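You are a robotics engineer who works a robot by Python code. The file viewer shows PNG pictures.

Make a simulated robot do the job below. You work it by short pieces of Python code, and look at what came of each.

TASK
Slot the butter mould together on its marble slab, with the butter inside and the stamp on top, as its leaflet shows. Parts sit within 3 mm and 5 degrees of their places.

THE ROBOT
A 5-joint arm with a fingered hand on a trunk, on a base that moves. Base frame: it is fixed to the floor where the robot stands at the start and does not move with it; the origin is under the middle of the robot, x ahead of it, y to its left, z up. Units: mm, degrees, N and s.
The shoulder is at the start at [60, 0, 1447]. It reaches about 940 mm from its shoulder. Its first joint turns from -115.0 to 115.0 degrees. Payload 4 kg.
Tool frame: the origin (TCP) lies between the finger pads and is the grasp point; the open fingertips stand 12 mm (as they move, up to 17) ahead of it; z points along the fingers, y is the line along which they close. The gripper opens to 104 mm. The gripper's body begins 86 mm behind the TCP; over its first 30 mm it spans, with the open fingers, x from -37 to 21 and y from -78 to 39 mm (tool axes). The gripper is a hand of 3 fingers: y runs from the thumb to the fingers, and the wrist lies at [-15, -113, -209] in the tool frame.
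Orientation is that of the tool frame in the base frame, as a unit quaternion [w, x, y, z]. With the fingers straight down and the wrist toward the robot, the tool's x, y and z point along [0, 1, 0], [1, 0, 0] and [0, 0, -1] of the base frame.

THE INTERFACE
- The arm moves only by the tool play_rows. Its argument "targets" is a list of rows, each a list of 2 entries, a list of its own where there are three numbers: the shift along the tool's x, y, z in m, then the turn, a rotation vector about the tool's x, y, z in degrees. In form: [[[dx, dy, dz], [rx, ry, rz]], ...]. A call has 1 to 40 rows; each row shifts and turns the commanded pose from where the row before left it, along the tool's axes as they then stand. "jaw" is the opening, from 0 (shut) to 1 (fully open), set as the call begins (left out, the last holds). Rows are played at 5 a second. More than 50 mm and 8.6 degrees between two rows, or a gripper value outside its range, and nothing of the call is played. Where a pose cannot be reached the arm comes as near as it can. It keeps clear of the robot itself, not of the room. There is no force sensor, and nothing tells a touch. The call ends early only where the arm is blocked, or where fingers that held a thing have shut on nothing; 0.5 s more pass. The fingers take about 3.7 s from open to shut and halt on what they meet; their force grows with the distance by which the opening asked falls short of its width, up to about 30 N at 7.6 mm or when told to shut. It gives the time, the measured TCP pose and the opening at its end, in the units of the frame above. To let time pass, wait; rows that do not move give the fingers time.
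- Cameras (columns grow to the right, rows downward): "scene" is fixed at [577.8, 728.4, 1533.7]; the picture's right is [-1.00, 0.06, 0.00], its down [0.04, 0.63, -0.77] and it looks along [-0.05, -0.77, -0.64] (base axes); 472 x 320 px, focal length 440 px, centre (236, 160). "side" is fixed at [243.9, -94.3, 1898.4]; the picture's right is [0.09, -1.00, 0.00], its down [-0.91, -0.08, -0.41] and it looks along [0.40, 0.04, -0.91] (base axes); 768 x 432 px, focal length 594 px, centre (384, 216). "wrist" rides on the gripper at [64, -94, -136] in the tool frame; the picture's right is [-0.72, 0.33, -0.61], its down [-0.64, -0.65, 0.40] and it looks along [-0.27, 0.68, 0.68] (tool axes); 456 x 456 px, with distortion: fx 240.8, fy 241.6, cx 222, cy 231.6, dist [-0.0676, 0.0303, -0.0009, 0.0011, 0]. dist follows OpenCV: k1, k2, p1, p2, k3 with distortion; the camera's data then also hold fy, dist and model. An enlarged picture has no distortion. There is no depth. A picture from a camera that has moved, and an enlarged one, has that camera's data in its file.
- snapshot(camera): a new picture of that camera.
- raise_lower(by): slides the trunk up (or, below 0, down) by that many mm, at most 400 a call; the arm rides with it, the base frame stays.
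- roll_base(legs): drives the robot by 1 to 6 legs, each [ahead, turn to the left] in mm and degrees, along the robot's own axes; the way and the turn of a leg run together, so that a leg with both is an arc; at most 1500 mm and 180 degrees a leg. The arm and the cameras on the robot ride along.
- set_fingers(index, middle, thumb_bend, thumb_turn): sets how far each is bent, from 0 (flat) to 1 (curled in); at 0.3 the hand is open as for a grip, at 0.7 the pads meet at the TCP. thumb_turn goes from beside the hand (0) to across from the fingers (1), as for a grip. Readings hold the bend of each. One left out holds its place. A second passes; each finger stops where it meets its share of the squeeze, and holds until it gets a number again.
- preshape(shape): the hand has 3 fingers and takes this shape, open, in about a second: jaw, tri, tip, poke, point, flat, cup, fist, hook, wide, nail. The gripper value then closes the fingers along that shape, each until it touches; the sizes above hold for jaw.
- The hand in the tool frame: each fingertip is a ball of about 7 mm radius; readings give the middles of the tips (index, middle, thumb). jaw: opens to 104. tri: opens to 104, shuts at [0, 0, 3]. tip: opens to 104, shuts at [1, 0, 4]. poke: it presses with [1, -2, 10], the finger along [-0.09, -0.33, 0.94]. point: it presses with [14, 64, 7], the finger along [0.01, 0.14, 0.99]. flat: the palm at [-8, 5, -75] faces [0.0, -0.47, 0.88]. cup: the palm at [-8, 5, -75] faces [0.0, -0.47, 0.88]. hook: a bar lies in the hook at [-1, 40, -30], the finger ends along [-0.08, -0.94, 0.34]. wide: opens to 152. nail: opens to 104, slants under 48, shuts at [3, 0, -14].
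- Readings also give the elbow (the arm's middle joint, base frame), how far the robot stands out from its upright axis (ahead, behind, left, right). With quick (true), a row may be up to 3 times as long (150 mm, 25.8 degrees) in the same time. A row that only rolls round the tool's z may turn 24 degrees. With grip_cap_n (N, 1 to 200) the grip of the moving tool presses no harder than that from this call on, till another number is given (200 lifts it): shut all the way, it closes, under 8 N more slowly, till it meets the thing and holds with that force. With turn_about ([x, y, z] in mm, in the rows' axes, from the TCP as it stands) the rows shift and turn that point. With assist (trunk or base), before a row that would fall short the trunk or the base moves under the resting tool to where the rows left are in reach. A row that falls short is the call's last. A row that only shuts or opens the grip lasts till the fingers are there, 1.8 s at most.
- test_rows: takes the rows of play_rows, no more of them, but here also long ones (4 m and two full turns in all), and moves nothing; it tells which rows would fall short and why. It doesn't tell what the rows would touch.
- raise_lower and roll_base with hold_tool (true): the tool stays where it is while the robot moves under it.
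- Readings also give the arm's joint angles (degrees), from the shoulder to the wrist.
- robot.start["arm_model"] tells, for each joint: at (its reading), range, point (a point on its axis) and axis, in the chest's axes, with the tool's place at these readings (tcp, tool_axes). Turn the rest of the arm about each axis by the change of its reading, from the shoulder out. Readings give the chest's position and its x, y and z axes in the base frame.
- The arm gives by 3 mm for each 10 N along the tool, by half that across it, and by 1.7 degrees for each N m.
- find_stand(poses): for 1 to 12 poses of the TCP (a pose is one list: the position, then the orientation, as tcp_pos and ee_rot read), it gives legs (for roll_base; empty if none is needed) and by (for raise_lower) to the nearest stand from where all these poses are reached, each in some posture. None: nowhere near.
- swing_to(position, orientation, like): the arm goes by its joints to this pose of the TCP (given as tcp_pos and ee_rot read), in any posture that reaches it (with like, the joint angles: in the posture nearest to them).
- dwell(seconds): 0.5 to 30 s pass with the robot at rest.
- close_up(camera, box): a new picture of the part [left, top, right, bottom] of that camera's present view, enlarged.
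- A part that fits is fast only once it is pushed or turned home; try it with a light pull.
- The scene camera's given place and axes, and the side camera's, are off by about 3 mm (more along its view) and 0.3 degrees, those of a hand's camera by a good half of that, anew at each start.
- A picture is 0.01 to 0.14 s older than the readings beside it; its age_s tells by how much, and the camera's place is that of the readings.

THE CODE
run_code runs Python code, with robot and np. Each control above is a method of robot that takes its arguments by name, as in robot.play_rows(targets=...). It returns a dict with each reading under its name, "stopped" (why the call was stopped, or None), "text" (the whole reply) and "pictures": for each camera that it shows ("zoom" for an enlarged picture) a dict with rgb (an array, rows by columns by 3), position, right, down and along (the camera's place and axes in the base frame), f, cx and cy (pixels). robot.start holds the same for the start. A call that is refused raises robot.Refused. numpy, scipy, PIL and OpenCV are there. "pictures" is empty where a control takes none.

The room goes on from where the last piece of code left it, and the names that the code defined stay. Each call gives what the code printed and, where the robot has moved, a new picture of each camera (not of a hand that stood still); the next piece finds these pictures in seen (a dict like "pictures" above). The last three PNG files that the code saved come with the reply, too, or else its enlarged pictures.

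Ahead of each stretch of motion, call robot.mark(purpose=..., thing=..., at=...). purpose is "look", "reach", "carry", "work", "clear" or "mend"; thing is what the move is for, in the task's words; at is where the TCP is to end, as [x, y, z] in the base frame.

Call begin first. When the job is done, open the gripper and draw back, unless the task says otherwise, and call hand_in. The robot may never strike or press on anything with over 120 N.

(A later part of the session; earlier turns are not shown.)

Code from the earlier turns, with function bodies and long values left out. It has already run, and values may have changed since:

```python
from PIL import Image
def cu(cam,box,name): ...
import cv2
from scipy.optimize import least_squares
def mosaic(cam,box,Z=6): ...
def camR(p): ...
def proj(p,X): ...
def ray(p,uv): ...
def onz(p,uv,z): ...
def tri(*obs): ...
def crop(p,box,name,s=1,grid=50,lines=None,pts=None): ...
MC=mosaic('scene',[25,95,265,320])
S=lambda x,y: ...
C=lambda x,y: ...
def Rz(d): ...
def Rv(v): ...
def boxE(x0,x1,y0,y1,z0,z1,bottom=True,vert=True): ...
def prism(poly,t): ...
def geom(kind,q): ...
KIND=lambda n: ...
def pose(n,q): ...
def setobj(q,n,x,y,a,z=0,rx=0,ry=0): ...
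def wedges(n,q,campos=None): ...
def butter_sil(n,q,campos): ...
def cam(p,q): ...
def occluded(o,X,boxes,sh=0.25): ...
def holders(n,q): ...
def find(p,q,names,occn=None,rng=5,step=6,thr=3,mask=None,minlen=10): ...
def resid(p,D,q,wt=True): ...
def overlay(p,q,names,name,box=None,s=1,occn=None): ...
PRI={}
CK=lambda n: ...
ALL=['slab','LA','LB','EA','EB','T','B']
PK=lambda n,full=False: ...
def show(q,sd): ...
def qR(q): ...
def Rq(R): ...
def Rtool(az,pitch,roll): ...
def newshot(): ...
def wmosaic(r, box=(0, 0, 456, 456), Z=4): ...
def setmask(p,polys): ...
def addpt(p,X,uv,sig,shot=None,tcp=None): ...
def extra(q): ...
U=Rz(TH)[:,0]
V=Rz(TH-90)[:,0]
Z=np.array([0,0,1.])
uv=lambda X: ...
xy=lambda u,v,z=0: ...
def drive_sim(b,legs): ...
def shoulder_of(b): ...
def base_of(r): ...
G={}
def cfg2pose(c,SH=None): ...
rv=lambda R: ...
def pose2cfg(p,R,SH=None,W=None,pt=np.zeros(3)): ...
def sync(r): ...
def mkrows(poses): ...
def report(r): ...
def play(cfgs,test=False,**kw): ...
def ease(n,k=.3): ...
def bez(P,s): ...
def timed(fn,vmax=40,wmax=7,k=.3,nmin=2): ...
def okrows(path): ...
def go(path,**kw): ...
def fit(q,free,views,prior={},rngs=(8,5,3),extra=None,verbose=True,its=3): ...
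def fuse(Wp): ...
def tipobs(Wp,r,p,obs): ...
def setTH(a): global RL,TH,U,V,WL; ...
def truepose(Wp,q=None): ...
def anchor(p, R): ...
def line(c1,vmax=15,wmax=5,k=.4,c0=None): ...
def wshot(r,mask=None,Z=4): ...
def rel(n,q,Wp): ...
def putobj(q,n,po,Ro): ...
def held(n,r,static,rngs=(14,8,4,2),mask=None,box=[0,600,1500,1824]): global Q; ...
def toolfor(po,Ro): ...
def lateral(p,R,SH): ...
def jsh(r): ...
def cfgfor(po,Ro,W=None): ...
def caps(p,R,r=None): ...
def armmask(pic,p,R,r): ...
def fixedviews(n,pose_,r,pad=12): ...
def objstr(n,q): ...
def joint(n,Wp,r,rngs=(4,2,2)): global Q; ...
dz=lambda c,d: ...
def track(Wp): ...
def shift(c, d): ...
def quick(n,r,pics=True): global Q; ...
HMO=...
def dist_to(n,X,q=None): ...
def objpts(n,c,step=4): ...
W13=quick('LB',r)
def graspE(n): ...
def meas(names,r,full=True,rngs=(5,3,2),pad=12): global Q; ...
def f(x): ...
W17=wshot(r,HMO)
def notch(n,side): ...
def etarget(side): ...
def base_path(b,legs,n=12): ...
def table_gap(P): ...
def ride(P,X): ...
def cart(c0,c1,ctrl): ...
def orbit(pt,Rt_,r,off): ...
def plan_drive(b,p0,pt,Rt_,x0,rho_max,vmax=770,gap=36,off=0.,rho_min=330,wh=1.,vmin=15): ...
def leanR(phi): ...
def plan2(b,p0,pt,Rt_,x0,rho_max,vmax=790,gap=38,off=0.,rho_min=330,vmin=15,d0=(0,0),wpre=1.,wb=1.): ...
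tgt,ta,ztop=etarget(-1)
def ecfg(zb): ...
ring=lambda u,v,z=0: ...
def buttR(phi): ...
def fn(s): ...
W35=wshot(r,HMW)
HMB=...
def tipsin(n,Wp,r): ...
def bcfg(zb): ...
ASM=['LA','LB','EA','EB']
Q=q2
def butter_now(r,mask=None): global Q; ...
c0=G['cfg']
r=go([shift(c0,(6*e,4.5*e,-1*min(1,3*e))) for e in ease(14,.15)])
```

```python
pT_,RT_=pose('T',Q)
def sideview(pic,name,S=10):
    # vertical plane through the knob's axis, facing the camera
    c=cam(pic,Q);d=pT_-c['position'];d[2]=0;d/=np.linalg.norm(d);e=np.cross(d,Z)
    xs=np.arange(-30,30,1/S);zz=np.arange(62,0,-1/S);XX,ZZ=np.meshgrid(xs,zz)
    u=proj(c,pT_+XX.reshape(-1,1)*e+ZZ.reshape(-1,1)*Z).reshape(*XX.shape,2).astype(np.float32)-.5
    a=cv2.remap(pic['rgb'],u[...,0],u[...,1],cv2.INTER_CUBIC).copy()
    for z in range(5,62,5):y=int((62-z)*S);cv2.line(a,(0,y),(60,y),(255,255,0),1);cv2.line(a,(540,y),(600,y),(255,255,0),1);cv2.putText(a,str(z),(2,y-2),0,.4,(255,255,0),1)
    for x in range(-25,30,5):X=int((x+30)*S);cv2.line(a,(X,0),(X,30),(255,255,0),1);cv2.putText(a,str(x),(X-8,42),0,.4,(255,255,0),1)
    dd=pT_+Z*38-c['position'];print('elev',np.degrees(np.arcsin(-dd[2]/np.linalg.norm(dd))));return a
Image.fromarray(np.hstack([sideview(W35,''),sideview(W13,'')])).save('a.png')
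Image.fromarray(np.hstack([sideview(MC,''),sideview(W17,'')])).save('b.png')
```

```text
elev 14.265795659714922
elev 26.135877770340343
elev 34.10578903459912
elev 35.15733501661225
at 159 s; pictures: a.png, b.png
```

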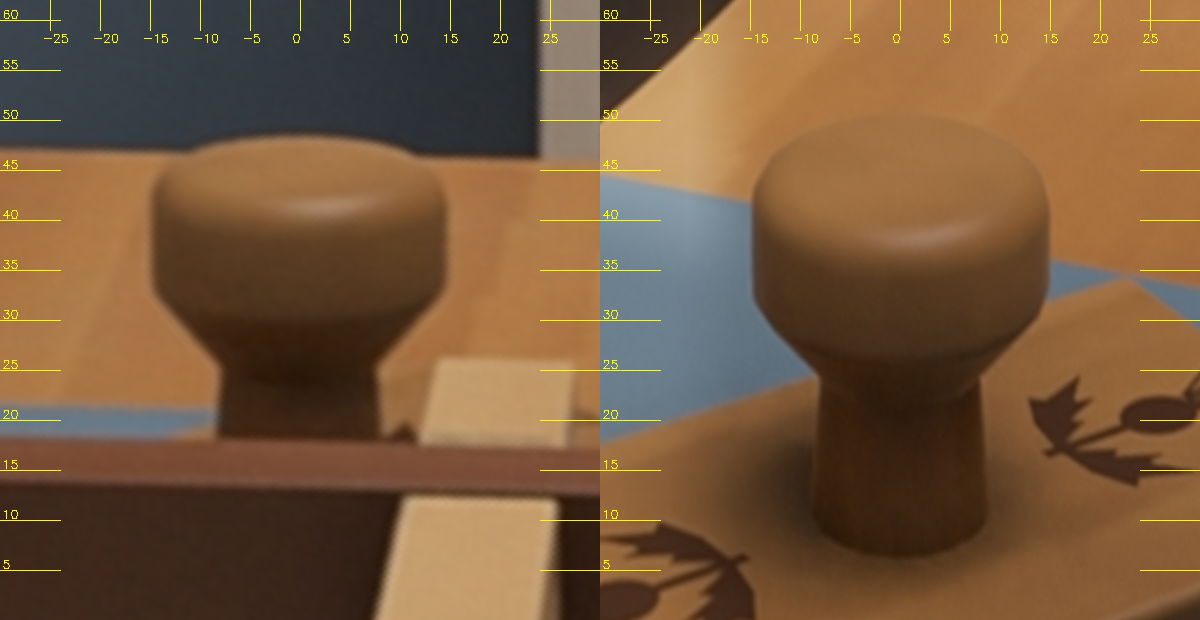

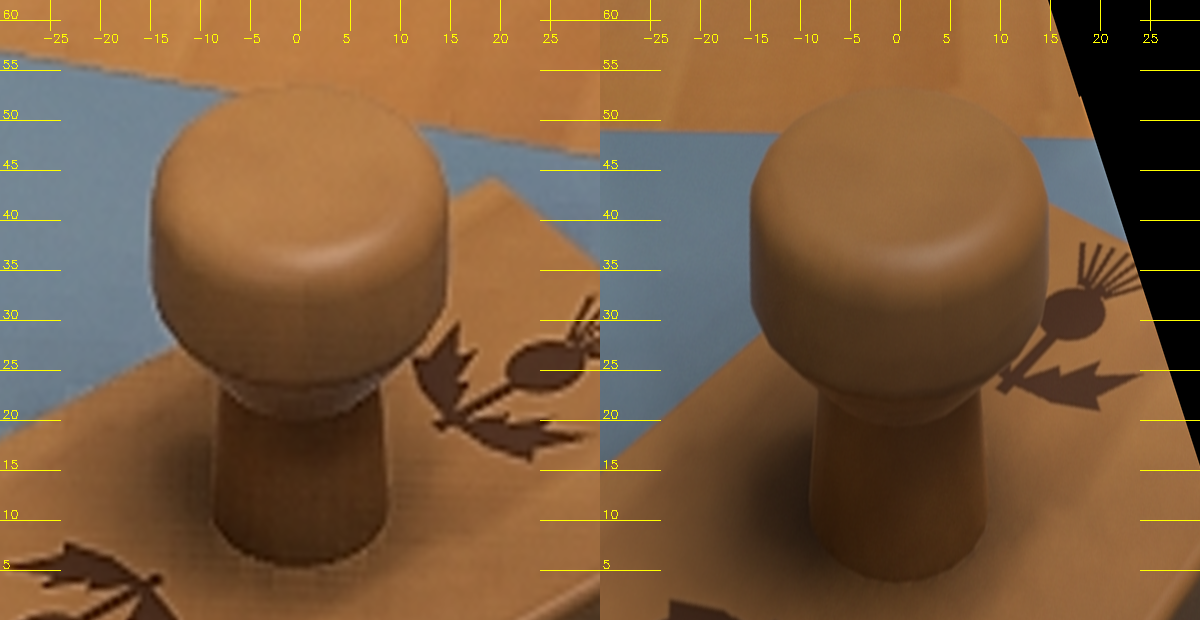

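```python
b=base_of(r);L=[[0.,-22.]];e=drive_sim(b,L);knob=pT_+Z*37.3;KT=np.array([-1.2,-1.5,3.4])
def knobcfg(SH):
    def f(x):
        p,R=cfg2pose(np.r_[x,143,0],SH);return p+R@KT-knob
    return np.r_[least_squares(f,[-20,400,1060.]).x,143,0]
cf=knobcfg(shoulder_of(e));c1=dz(cf,75);c1[0]+=22;c0=G['cfg'];print(cf,e[2]-cf[0],uv(cfg2pose(c1)[0]))
robot.mark(purpose='clear',thing='butter',at=cfg2pose(c1)[0].tolist())
ca=shift(c0,(-2.7,-.5,7));cu_=shift(c0,(-5,-2,26))
def fn(s):
    return ca+(cu_-ca)*s/.2 if s<.2 else bez([cu_,dz(cu_,24),c1],(s-.2)/.8)
path=[c0+(ca-c0)*.4,ca]+timed(fn,26,6,.3);print(np.array([uv(cfg2pose(c)[0]) for c in path]).round().tolist())
r=go(path,jaw=0.48)
robot.mark(purpose='reach',thing='stamp',at=cfg2pose(cf,shoulder_of(e))[0].tolist())
r=robot.roll_base(legs=L);sync(r);report(r);print('landed',uv(G['base']),'planned',uv(e))
W46=wshot(r,HMB)
Q,sd=fit(Q,CK(W46['shot']),[(W46,G['static']+['T'],ALL)],PRI,rngs=(12,6,3,2));show(Q,sd);track(W46)
F=meas(ASM+['slab'],r)
q,sd=fit(Q,PK('B')+['B.z'],[(f,['B'],ALL) for f in F],rngs=(5,3,2));print(objstr('B',q),np.round(list(sd.values()),2))
overlay(W46,Q,ALL,'a.png',[0,600,1500,1824],.7)
```

```text
[ -20.08  387.75 1061.1   143.      0.  ] 101.1336603243544 [ 63.48 574.21 926.89]
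[[159.0, 632.0, 886.0], [157.0, 632.0, 890.0], [156.0, 631.0, 899.0], [150.0, 628.0, 918.0], [130.0, 616.0, 925.0], [109.0, 604.0, 927.0], [89.0, 591.0, 927.0], [71.0, 579.0, 927.0], [63.0, 574.0, 927.0]]
t 160.7 stopped None | tcp uvz [ 64.18 574.4  927.7 ] err [0.7  0.2  0.81] rot err [0.26 0.01 0.03] | grip 51.1 [[5.8, 31.8, 3.5], [-11.5, 32.3, 3.8], [0.1, -32.6, 3.0]] | j [100.9, 33.3, 0.0, 124.4, 0.0, -14.5, 0.4] zs 1188.4
t 162.5 stopped None | tcp uvz [-118.44  624.23  928.  ] err [-0. -0. -0.] rot err [-0.    0.04  0.03] | grip 51.1 [[5.8, 31.8, 3.5], [-11.5, 32.3, 3.8], [0.1, -32.6, 3.0]] | j [100.9, 33.4, 0.0, 124.2, 0.0, -14.3, 0.3] zs 1188.4
landed [-153.81  130.06   81.08] planned [-155.3   129.38   81.05]
fit n,med px: [(387, 0.56)]
sh47.p0=-0.70(0.19)  sh47.p1=0.65(0.20)  sh47.p2=0.77(0.17)  sh47.r0=-0.02(0.08)  sh47.r1=0.02(0.09)  sh47.r2=0.01(0.05)
true-cmd [ 0.87 -1.43  0.18] [0.01 0.01 0.04]
fit n,med px: [(841, 0.14), (1071, 0.18)]
LA uvz [128.53 661.41 825.2 ] yaw 74.55 rx -0.27 ry -0.01 sd [0.12 0.05 0.03 0.06 0.13 0.05]
LB uvz [128.56 594.89 825.31] yaw 74.56 rx -0.70 ry 0.02 sd [0.06 0.04 0.02 0.06 0.06 0.04]
EA uvz [ 74.77 628.03 833.07] yaw 164.62 rx -0.01 ry 0.02 sd [0.05 0.05 0.03 0.07 0.08 0.07]
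EB uvz [182.44 628.13 833.17] yaw 164.65 rx 0.01 ry 0.07 sd [0.04 0.05 0.04 0.05 0.07 0.06]
slab uvz [129.72 627.21 811.19] yaw 74.56 rx 0.00 ry 0.00 sd [0.03 0.03 0.02]
fit n,med px: [(42, 0.12), (69, 0.1)]
B uvz [128.75 627.89 833.06] yaw 74.59 rx 0.00 ry 0.00 [0.07 0.06 0.12 0.1 ]
at 163 s; pictures: scene, wrist, side, b.png, c.png, a.png
```

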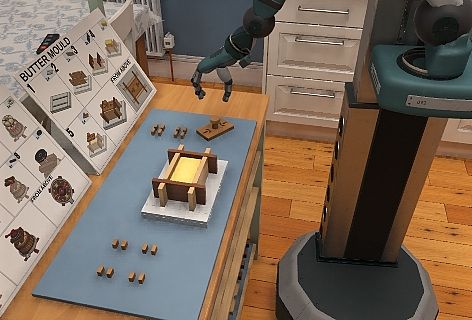

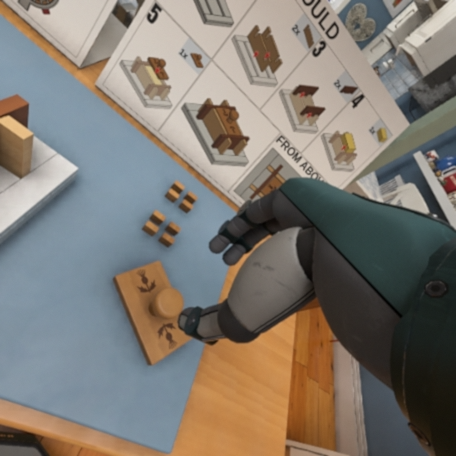

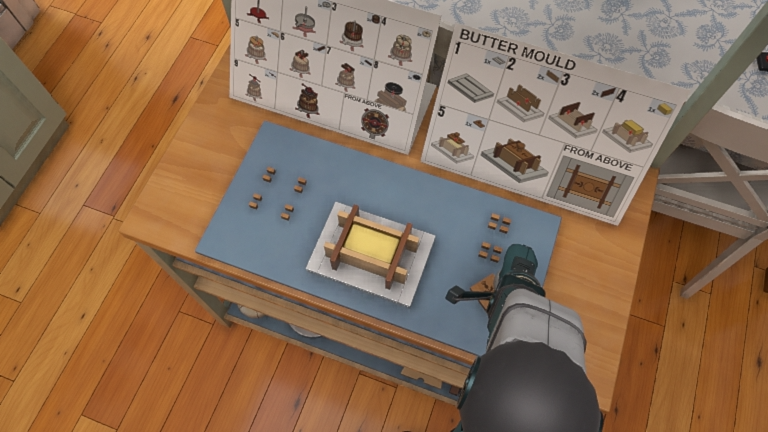

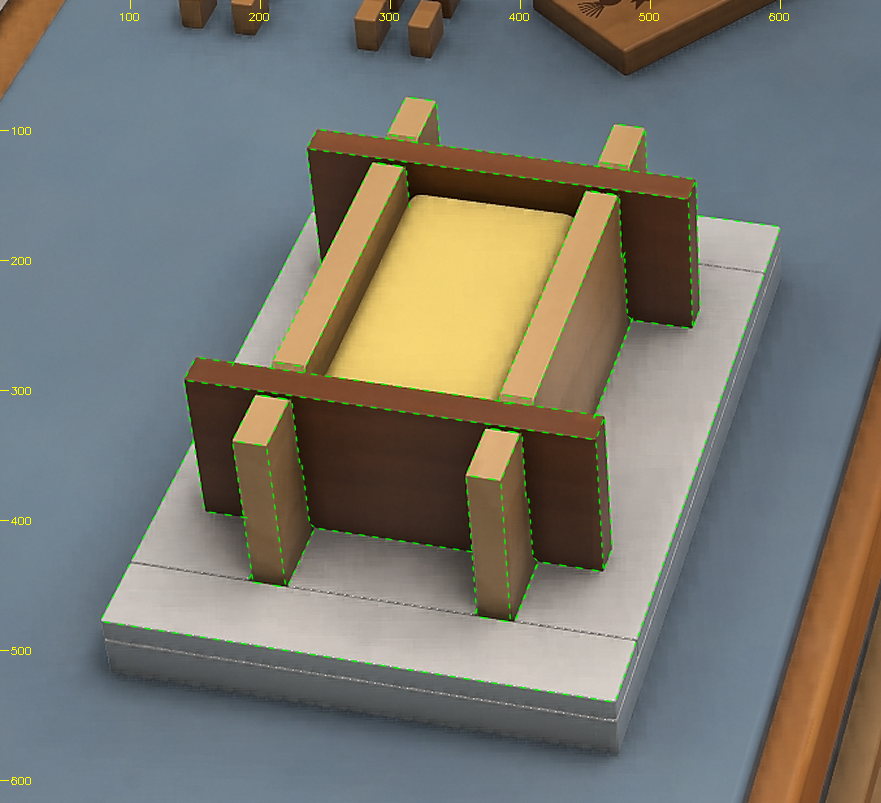

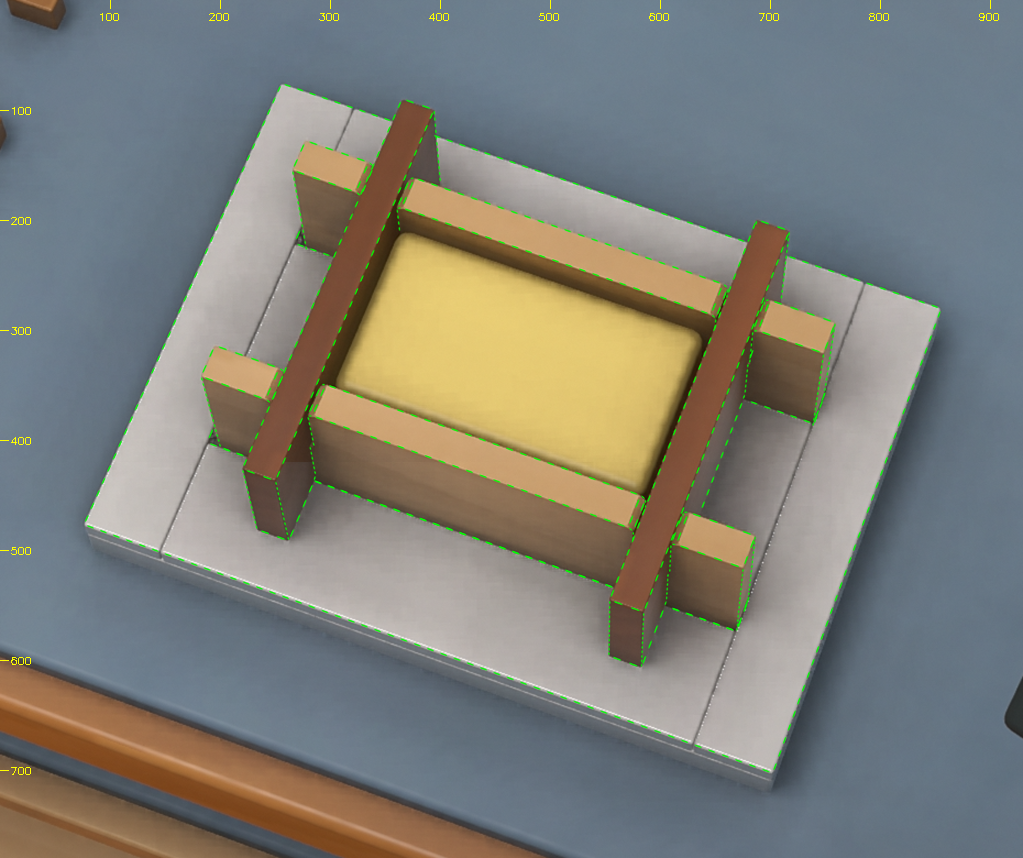

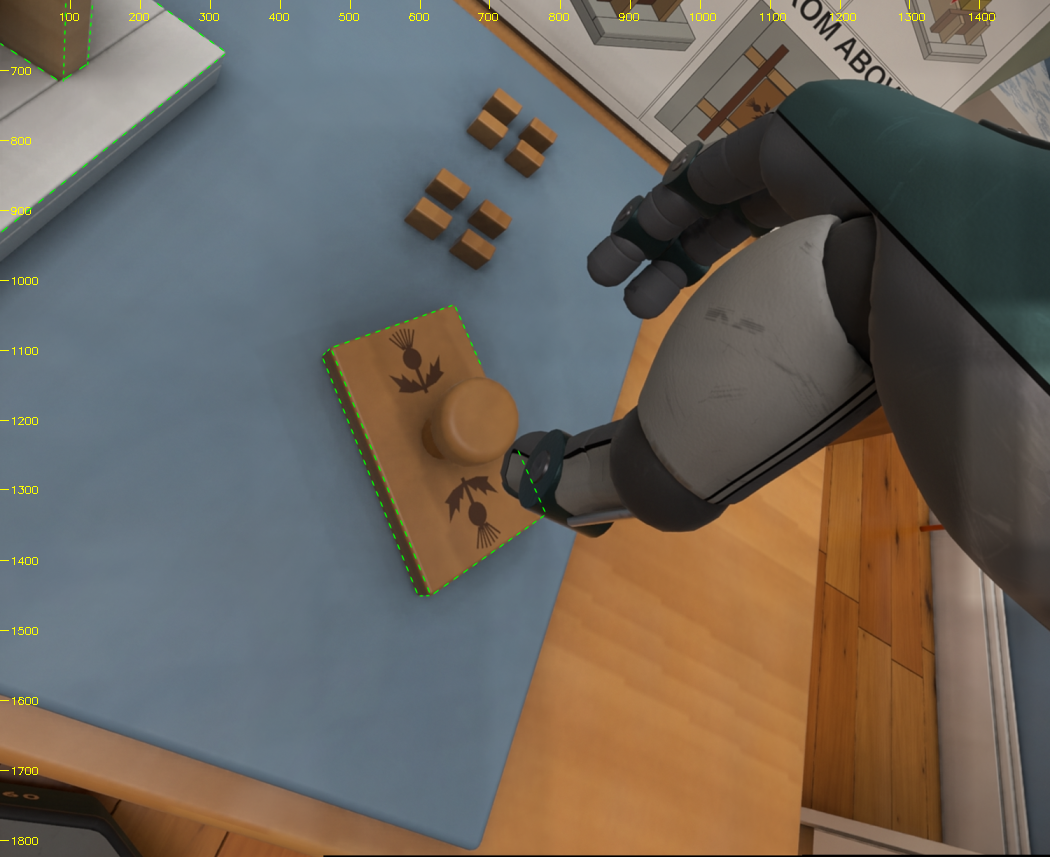

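```python
Q=q;anchor(*truepose(W46));c0=G['cfg'];c1=knobcfg(G['SH'])
r=go(timed(lambda s:bez([c0,dz(c1,45),c1],s),18,5,.5))
W47=wshot(r,HMB)
Q,sd=fit(Q,CK(W47['shot']),[(W47,G['static']+['T'],ALL)],PRI,rngs=(12,6,3,2));show(Q,sd);track(W47)
p,R=truepose(W47);print('knob in tool',(knob-p)@R,KT)
overlay(W47,Q,ALL,'a.png',[0,600,1500,1824],.7)
H=mosaic('scene',[180,90,250,150]);overlay(H,Q,['T'],'b.png',None,2)
```

```text
anchor [-117.57  622.8   928.18] shoulder shift 0.3
t 164.3 stopped None | tcp uvz [-119.8   623.47  851.5 ] err [ 1.64  0.08 -0.39] rot err [-0.16  0.01  0.09] | grip 51.1 [[5.8, 31.8, 3.5], [-11.5, 32.3, 3.8], [0.1, -32.6, 3.0]] | j [101.2, 46.1, 0.0, 120.8, 0.0, -24.1, 0.2] zs 1188.4
fit n,med px: [(397, 0.61)]
sh48.p0=-0.21(0.08)  sh48.p1=-0.09(0.11)  sh48.p2=0.51(0.14)  sh48.r0=-0.03(0.07)  sh48.r1=0.01(0.08)  sh48.r2=-0.10(0.05)
true-cmd [ 1.34  0.05 -0.42] [-0.16 -0.02 -0.01]
knob in tool [-2.54 -1.44  2.98] [-1.2 -1.5  3.4]
at 164 s; pictures: scene, wrist, side, a.png, b.png
```

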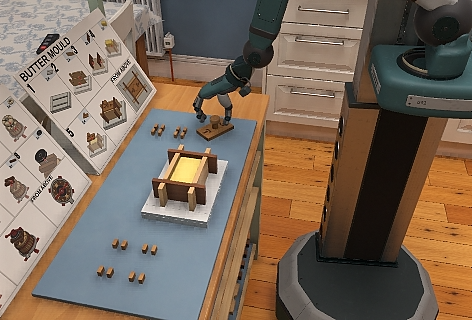

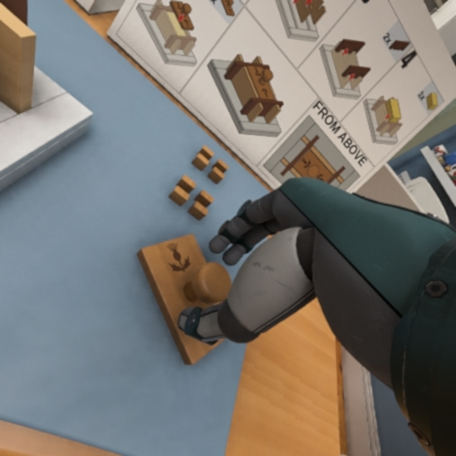

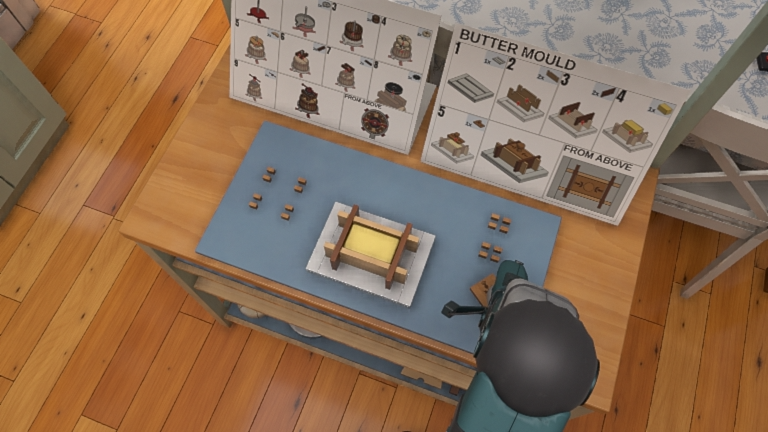

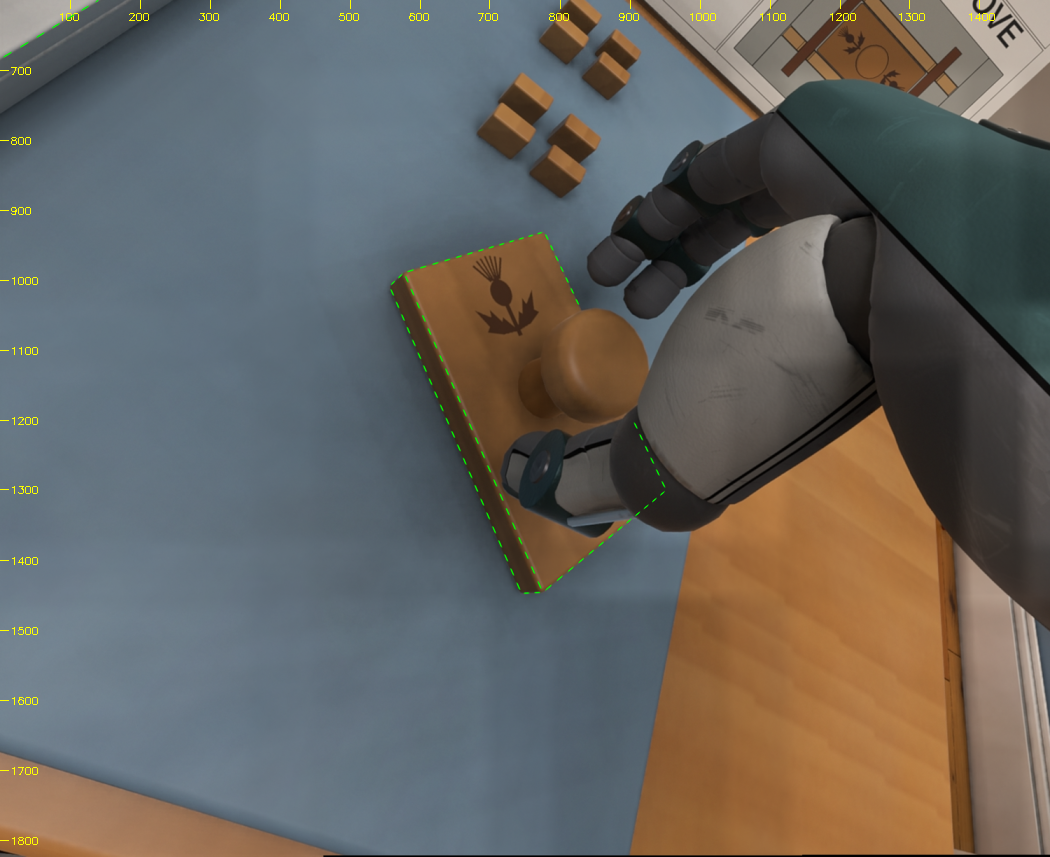

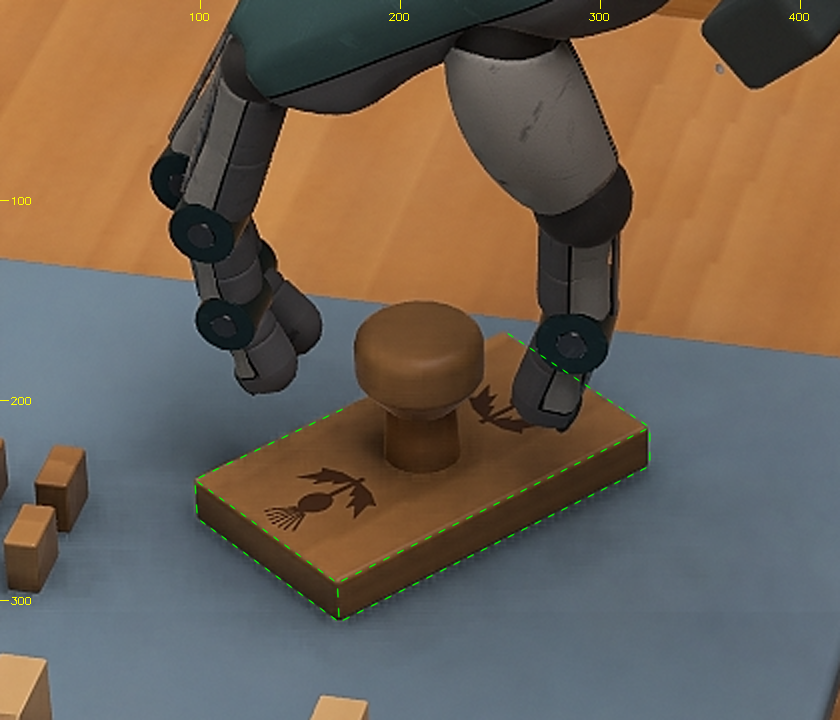

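```python
G['rel']=rel('T',Q,W47);c0=G['cfg']
r=play([c0]*2,jaw=0,grip_cap_n=9)
assert 15<r['grip_width']<33
tgt=xy(129.1,627.55,pose('B',Q)[0][2]+Q['bH'])
robot.mark(purpose='carry',thing='stamp',at=(tgt+Z*41).tolist())
r=go([dz(c0,d) for d in(2,7,14,21,25)])
HM=HMO
W48=quick('T',r);print(tipsin('T',W48,r))
```

```text
t 166.2 stopped None | tcp uvz [-119.73  623.34  851.4 ] err [ 1.71 -0.04 -0.49] rot err [-0.16  0.01  0.09] | grip 24.0 [[5.6, 16.4, 4.1], [-11.5, 16.2, 3.1], [0.6, -21.8, 2.9]] | j [101.2, 46.0, 0.0, 120.8, 0.0, -24.1, 0.2] zs 1188.4
t 167.7 stopped None | tcp uvz [-121.4   623.29  875.1 ] err [ 0.03 -0.1  -1.79] rot err [-0.23  0.1   0.09] | grip 24.0 [[5.6, 16.4, 4.1], [-11.5, 16.2, 3.1], [0.6, -21.8, 2.9]] | j [101.2, 42.0, 0.0, 122.2, 0.0, -21.4, 0.2] zs 1188.4
wrist T uvz [-123.64  622.23  835.06] yaw 37.39 rx -0.24 ry -0.06
fit n,med px: [(106, 0.32), (42, 0.21)]
fixed T uvz [-123.94  622.45  835.37] yaw 37.42 rx -1.22 ry 0.29 [0.07 0.11 0.14 0.09 0.2  0.12]
fit n,med px: [(106, 0.25), (42, 0.04), (403, 0.62)]
joint T uvz [-123.91  622.45  835.36] yaw 37.34 rx -0.88 ry 0.28
true-cmd [ 0.93  0.46 -1.24] [-0.21  0.07  0.01]
in hand [-3.58 -1.25 40.28]
[[ 16.91 -10.47  36.18]
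 [  2.35 -19.47  36.95]
 [ -7.78  19.1   37.57]]
at 168 s; pictures: scene, wrist, side, a.png, b.png, c.png
```

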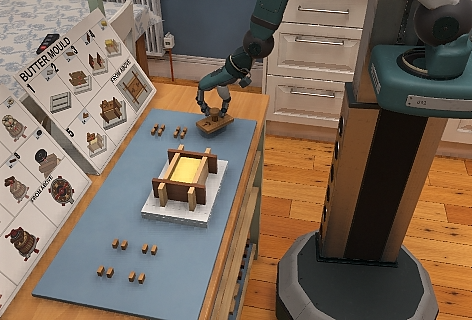

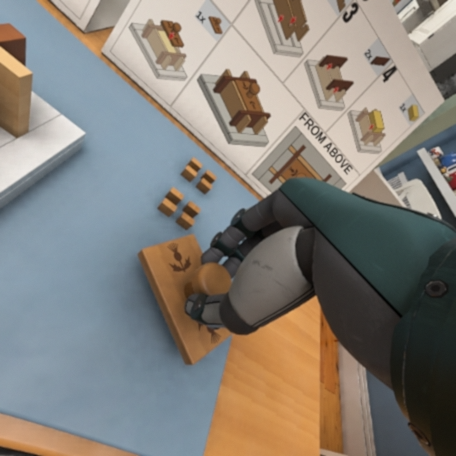

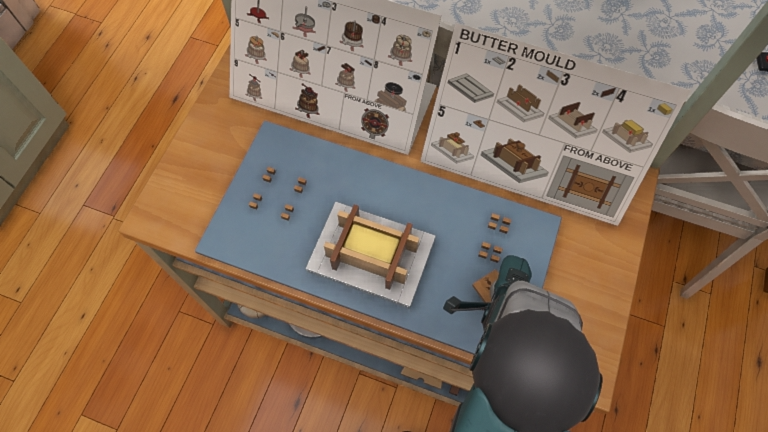

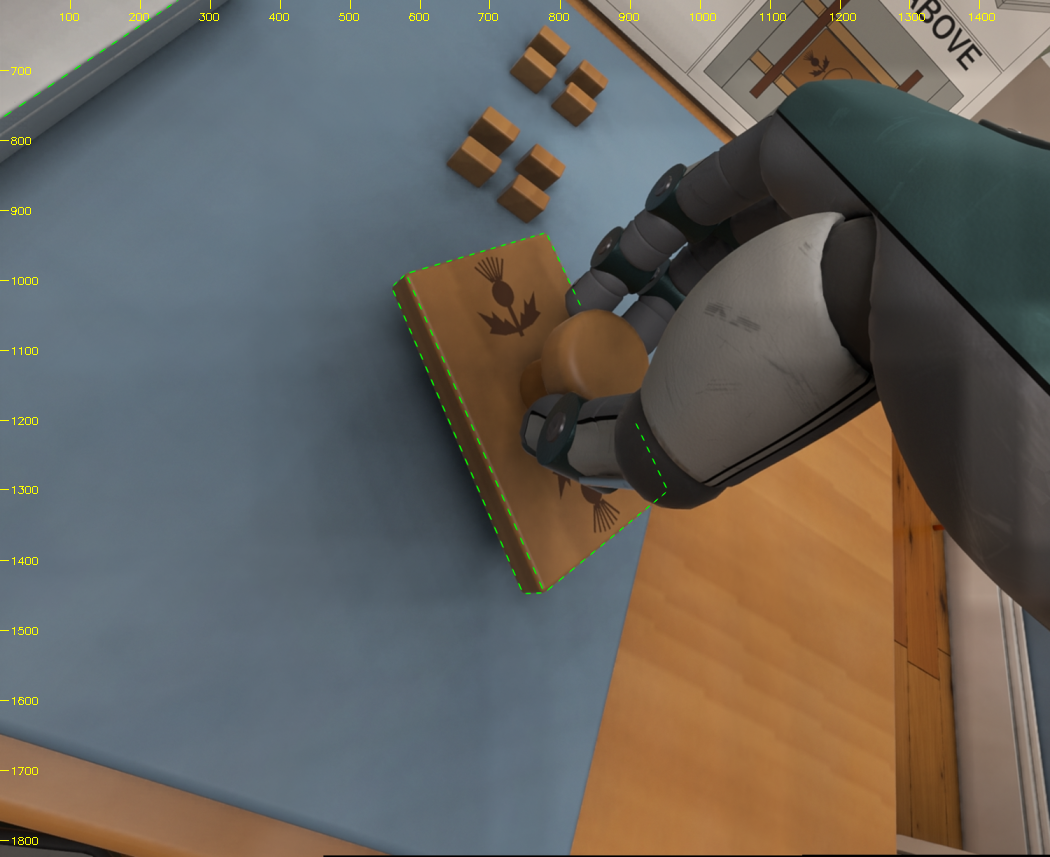

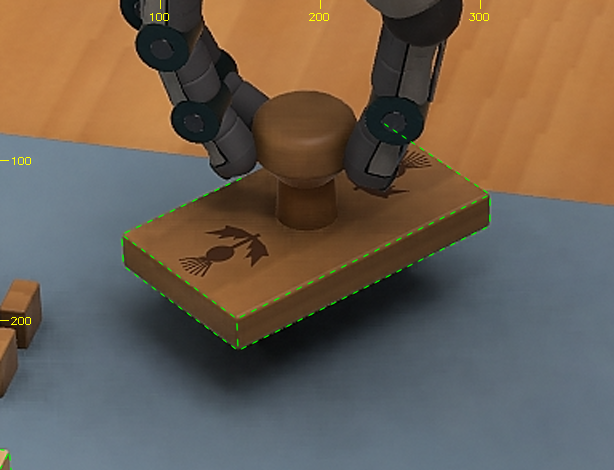

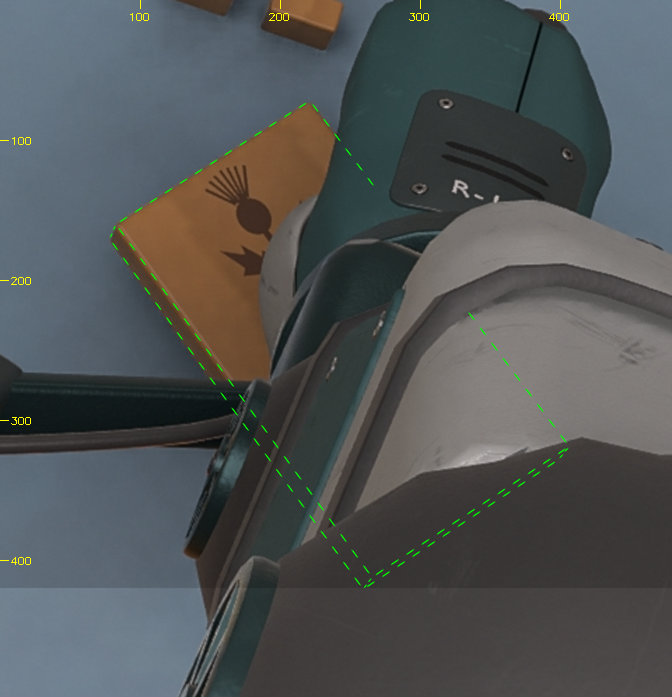

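```python
anchor(*truepose(W48));b=base_of(r);TT=74.6
pt,Rt_=toolfor(tgt,Rz(TT))
L=plan_drive(b,G['p'],pt,Rt_,[[-100,5]],600,vmax=700,gap=38,off=0)
e=drive_sim(b,L);assert abs(lateral(pt,Rt_,shoulder_of(e))[0])<1 and table_gap(base_path(b,L)).min()>35
r=robot.roll_base(legs=L);sync(r);report(r);print('landed',uv(G['base']),'planned',uv(e))
W49=quick('T',r);anchor(*truepose(W49))
WT=np.array([U*.8,V,Z*1.3])
c0=G['cfg'];c1=cfgfor(np.r_[tgt[:2],ztop+8],Rz(TT),WT)
path=timed(lambda s:bez([c0,dz(c0*.85+c1*.15,75),dz(c0*.1+c1*.9,40),dz(c1,24),c1],s),28,6,.5)
cl=[min(dist_to(n,objpts('T',c)).min() for n in ASM+['slab']) for c in path];print(np.round(cl));assert min(cl)>6
r=go(path)
W50=quick('T',r);print(uv(tgt));print(tipsin('T',W50,r))
```

```text
anchor [-120.51  623.85  875.65] shoulder shift -0.2
ok cost 5.7 legs [[-117.4, 2.6]] end uv [-270.03  146.  ] head 9.1 lat [  0.  486.3  18. ] J1 65.6 gap 38.0 min v 130.0
  hand [[-121.0, 624.0], [-152.0, 628.0], [-183.0, 633.0], [-215.0, 638.0]]
t 169.1 stopped None | tcp uvz [-215.86  636.99  875.8 ] err [-0. -0. -0.] rot err [-0.    0.02  0.02] | grip 21.7 [[5.6, 16.4, 4.1], [-10.7, 17.3, 4.2], [0.6, -21.8, 2.9]] | j [101.2, 41.9, 0.0, 122.4, 0.0, -21.4, 0.2] zs 1187.9
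landed [-271.05  144.85   83.58] planned [-270.03  146.     83.66]
wrist T uvz [-218.46  635.5   834.43] yaw 39.97 rx 0.38 ry -1.38
fit n,med px: [(98, 0.37), (64, 0.3)]
fixed T uvz [-217.48  636.37  835.49] yaw 40.03 rx -0.30 ry -1.16 [0.07 0.1  0.13 0.09 0.18 0.11]
fit n,med px: [(99, 0.35), (64, 0.27), (160, 0.82)]
joint T uvz [-217.46  636.35  835.49] yaw 40.04 rx -0.12 ry -1.19
true-cmd [-0.04  0.84 -0.63] [-0.11  0.02 -0.04]
in hand [-1.71 -1.64 39.66]
anchor [-215.9   637.83  875.17] shoulder shift -0.0
cfg [  17.93  489.6  1142.73  143.71    0.86] residual turn uvz [0.98 0.95 0.44]
[188. 185. 180. 171. 160. 147. 131. 115.  98.  74.  52.  35.  30.  31.  31.  30.  27.  24.  20.  14.   9.   7.]
t 173.8 stopped None | tcp uvz [131.36 628.08 932.9 ] err [-0.03 -0.55  0.64] rot err [0.31 0.05 0.01] | grip 21.5 [[5.6, 16.4, 4.1], [-11.4, 15.2, 4.2], [0.9, -22.1, 3.0]] | j [65.7, 42.2, 0.0, 103.0, 0.0, -1.3, 1.0] zs 1188.7
wrist T uvz [129.21 626.99 892.95] yaw 73.99 rx 1.80 ry -1.70
fit n,med px: [(119, 0.26), (31, 0.17)]
fixed T uvz [129.24 627.16 893.08] yaw 73.62 rx 0.15 ry -0.53 [0.06 0.06 0.09 0.11 0.22 0.14]
fit n,med px: [(119, 0.29), (32, 0.17), (1098, 0.43)]
joint T uvz [129.22 627.14 893.06] yaw 73.66 rx 0.28 ry -0.55
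true-cmd [ 0.83 -1.24  1.26] [0.24 0.04 0.02]
in hand [-2.88 -1.19 40.46]
[129.1  627.55 876.35]
[[ 17.1  -10.49  36.06]
 [  2.27 -18.9   35.96]
 [ -8.11  18.95  37.81]]
at 174 s; pictures: scene, wrist, side, a.png, b.png, c.png
```

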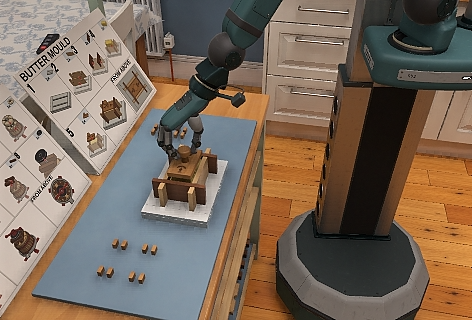

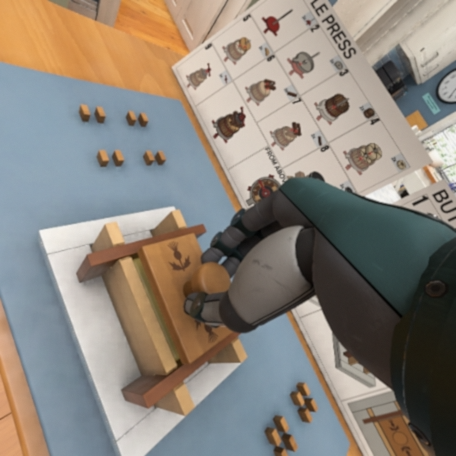

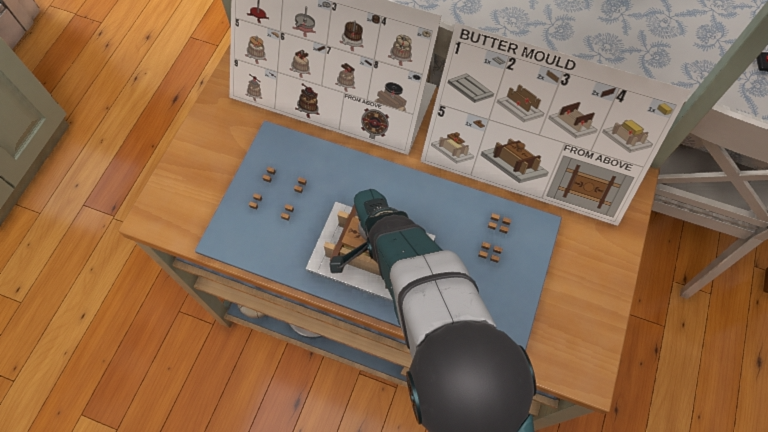

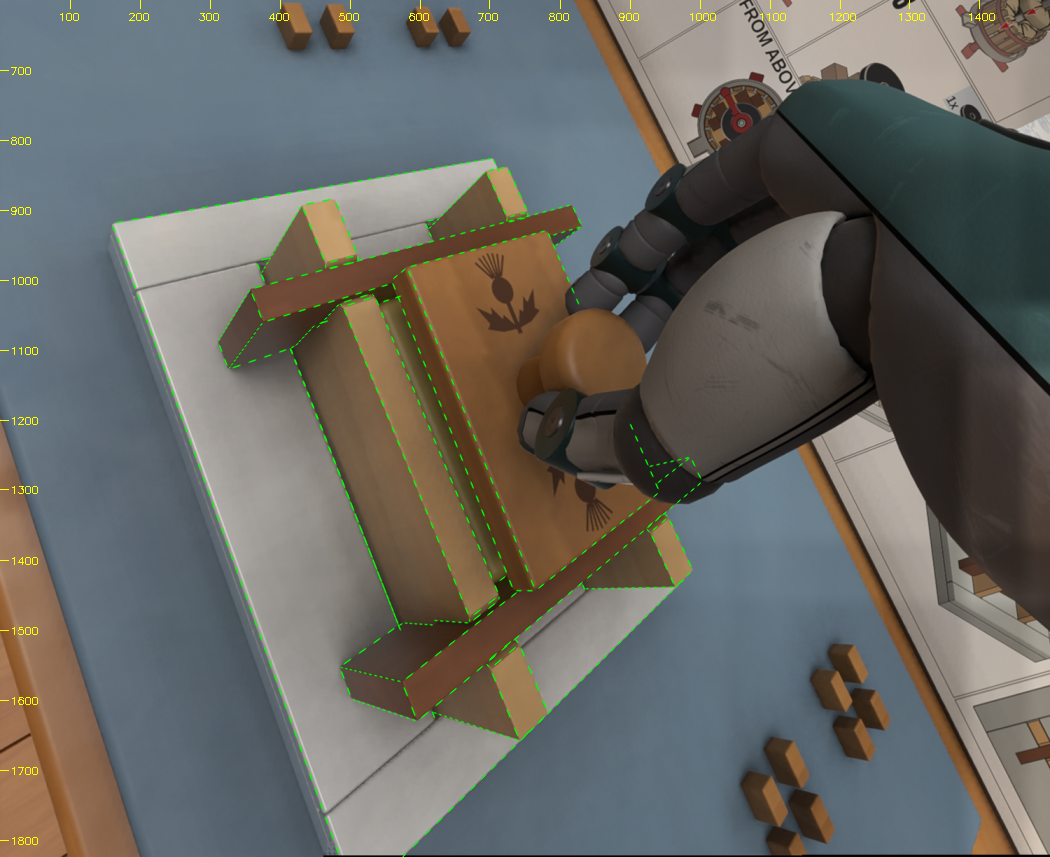

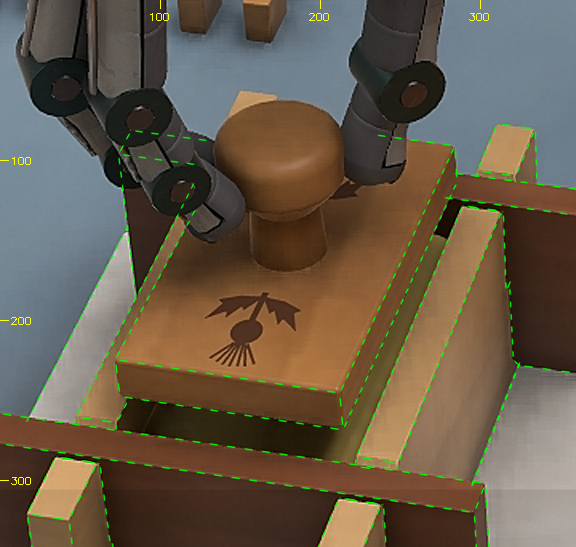

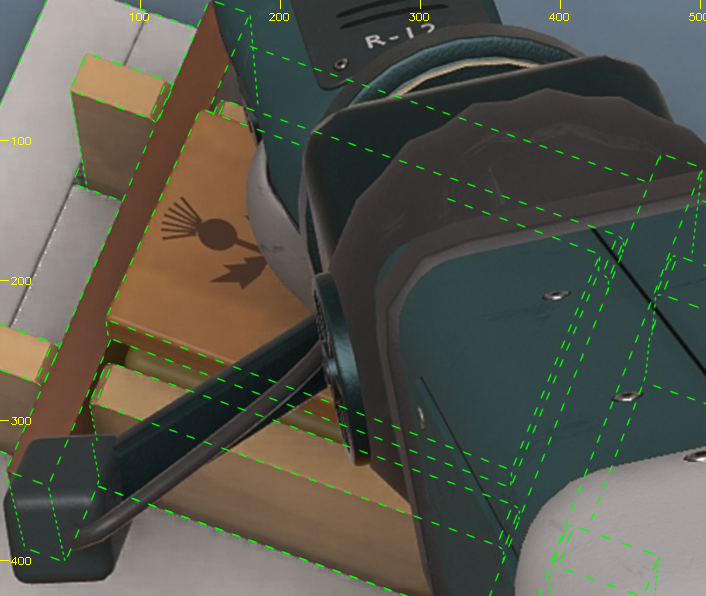

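```python
anchor(*truepose(W50));tgt=xy(129.0,627.6,tgt[2])
c0=G['cfg'];c1=cfgfor(tgt+Z*3,Rz(TT),np.array([U,V,Z*2]));D=c0[2]-c1[2];path=[]
for k,e in enumerate(ease(6,.45)):
    w=min(1,(k+1)/2);c=c0+(c1-c0)*w;c[2]=c0[2]-D*e;path.append(c)
r=go(path)
W51=quick('T',r)
po=pose('T',Q)[0]
if po[2]<881.5:
    d=uv(tgt-po);d[:2]=np.clip(d[:2],-1,1);d[2]-=.9;c0=G['cfg'];print(d)
    r=go([shift(c0,(d[0]*min(1,2*e),d[1]*min(1,2*e),d[2]*e)) for e in(.25,.6,.88,1)])
    W52=quick('T',r)
```

```text
anchor [132.22 627.38 933.52] shoulder shift -1.4
cfg [  18.25  490.46 1130.87  143.96    0.07] residual turn uvz [-0.02 -0.02 -0.  ]
t 175.5 stopped None | tcp uvz [132.19 629.2  921.6 ] err [-0.22  1.61  1.82] rot err [-0.26 -0.02 -0.05] | grip 21.5 [[5.6, 16.4, 4.1], [-11.4, 15.2, 4.2], [0.9, -22.1, 3.0]] | j [65.6, 44.0, 0.0, 102.5, 0.0, -2.7, -0.1] zs 1188.7
wrist T uvz [129.62 627.94 880.3 ] yaw 74.52 rx 1.12 ry -0.72
fit n,med px: [(96, 0.34), (32, 0.1)]
fixed T uvz [129.55 628.16 879.88] yaw 74.40 rx -0.25 ry -0.08 [0.07 0.06 0.09 0.12 0.25 0.15]
fit n,med px: [(96, 0.49), (32, 0.09), (1186, 0.39)]
joint T uvz [129.54 628.16 879.97] yaw 74.38 rx -0.52 ry -0.04
true-cmd [-0.21  0.9   1.14] [-0.31 -0.05 -0.06]
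in hand [-1.92 -1.21 40.98]
[-0.54 -0.56 -4.51]
t 176.6 stopped None | tcp uvz [131.75 627.24 917.1 ] err [-0.12  0.22  1.83] rot err [-0.26 -0.02 -0.04] | grip 22.5 [[5.6, 16.4, 4.1], [-11.4, 15.2, 4.2], [0.9, -22.1, 3.0]] | j [65.6, 44.5, 0.0, 102.6, 0.0, -3.2, -0.1] zs 1188.0
wrist T uvz [128.55 625.9  878.15] yaw 74.27 rx -6.09 ry 0.45
fit n,med px: [(62, 0.14), (28, 0.96)]
fixed T uvz [128.39 626.92 879.41] yaw 74.04 rx -9.99 ry 1.79 [0.11 0.1  0.12 0.16 0.39 0.19]
fit n,med px: [(63, 0.25), (30, 1.04), (1105, 0.34)]
joint T uvz [128.35 627.07 879.53] yaw 73.93 rx -10.87 ry 2.02
true-cmd [-0.37  0.31  1.61] [-0.3  -0.03 -0.04]
in hand [-2.39 -1.48 37.37]
at 177 s; pictures: scene, wrist, side, a.png, b.png, c.png
```

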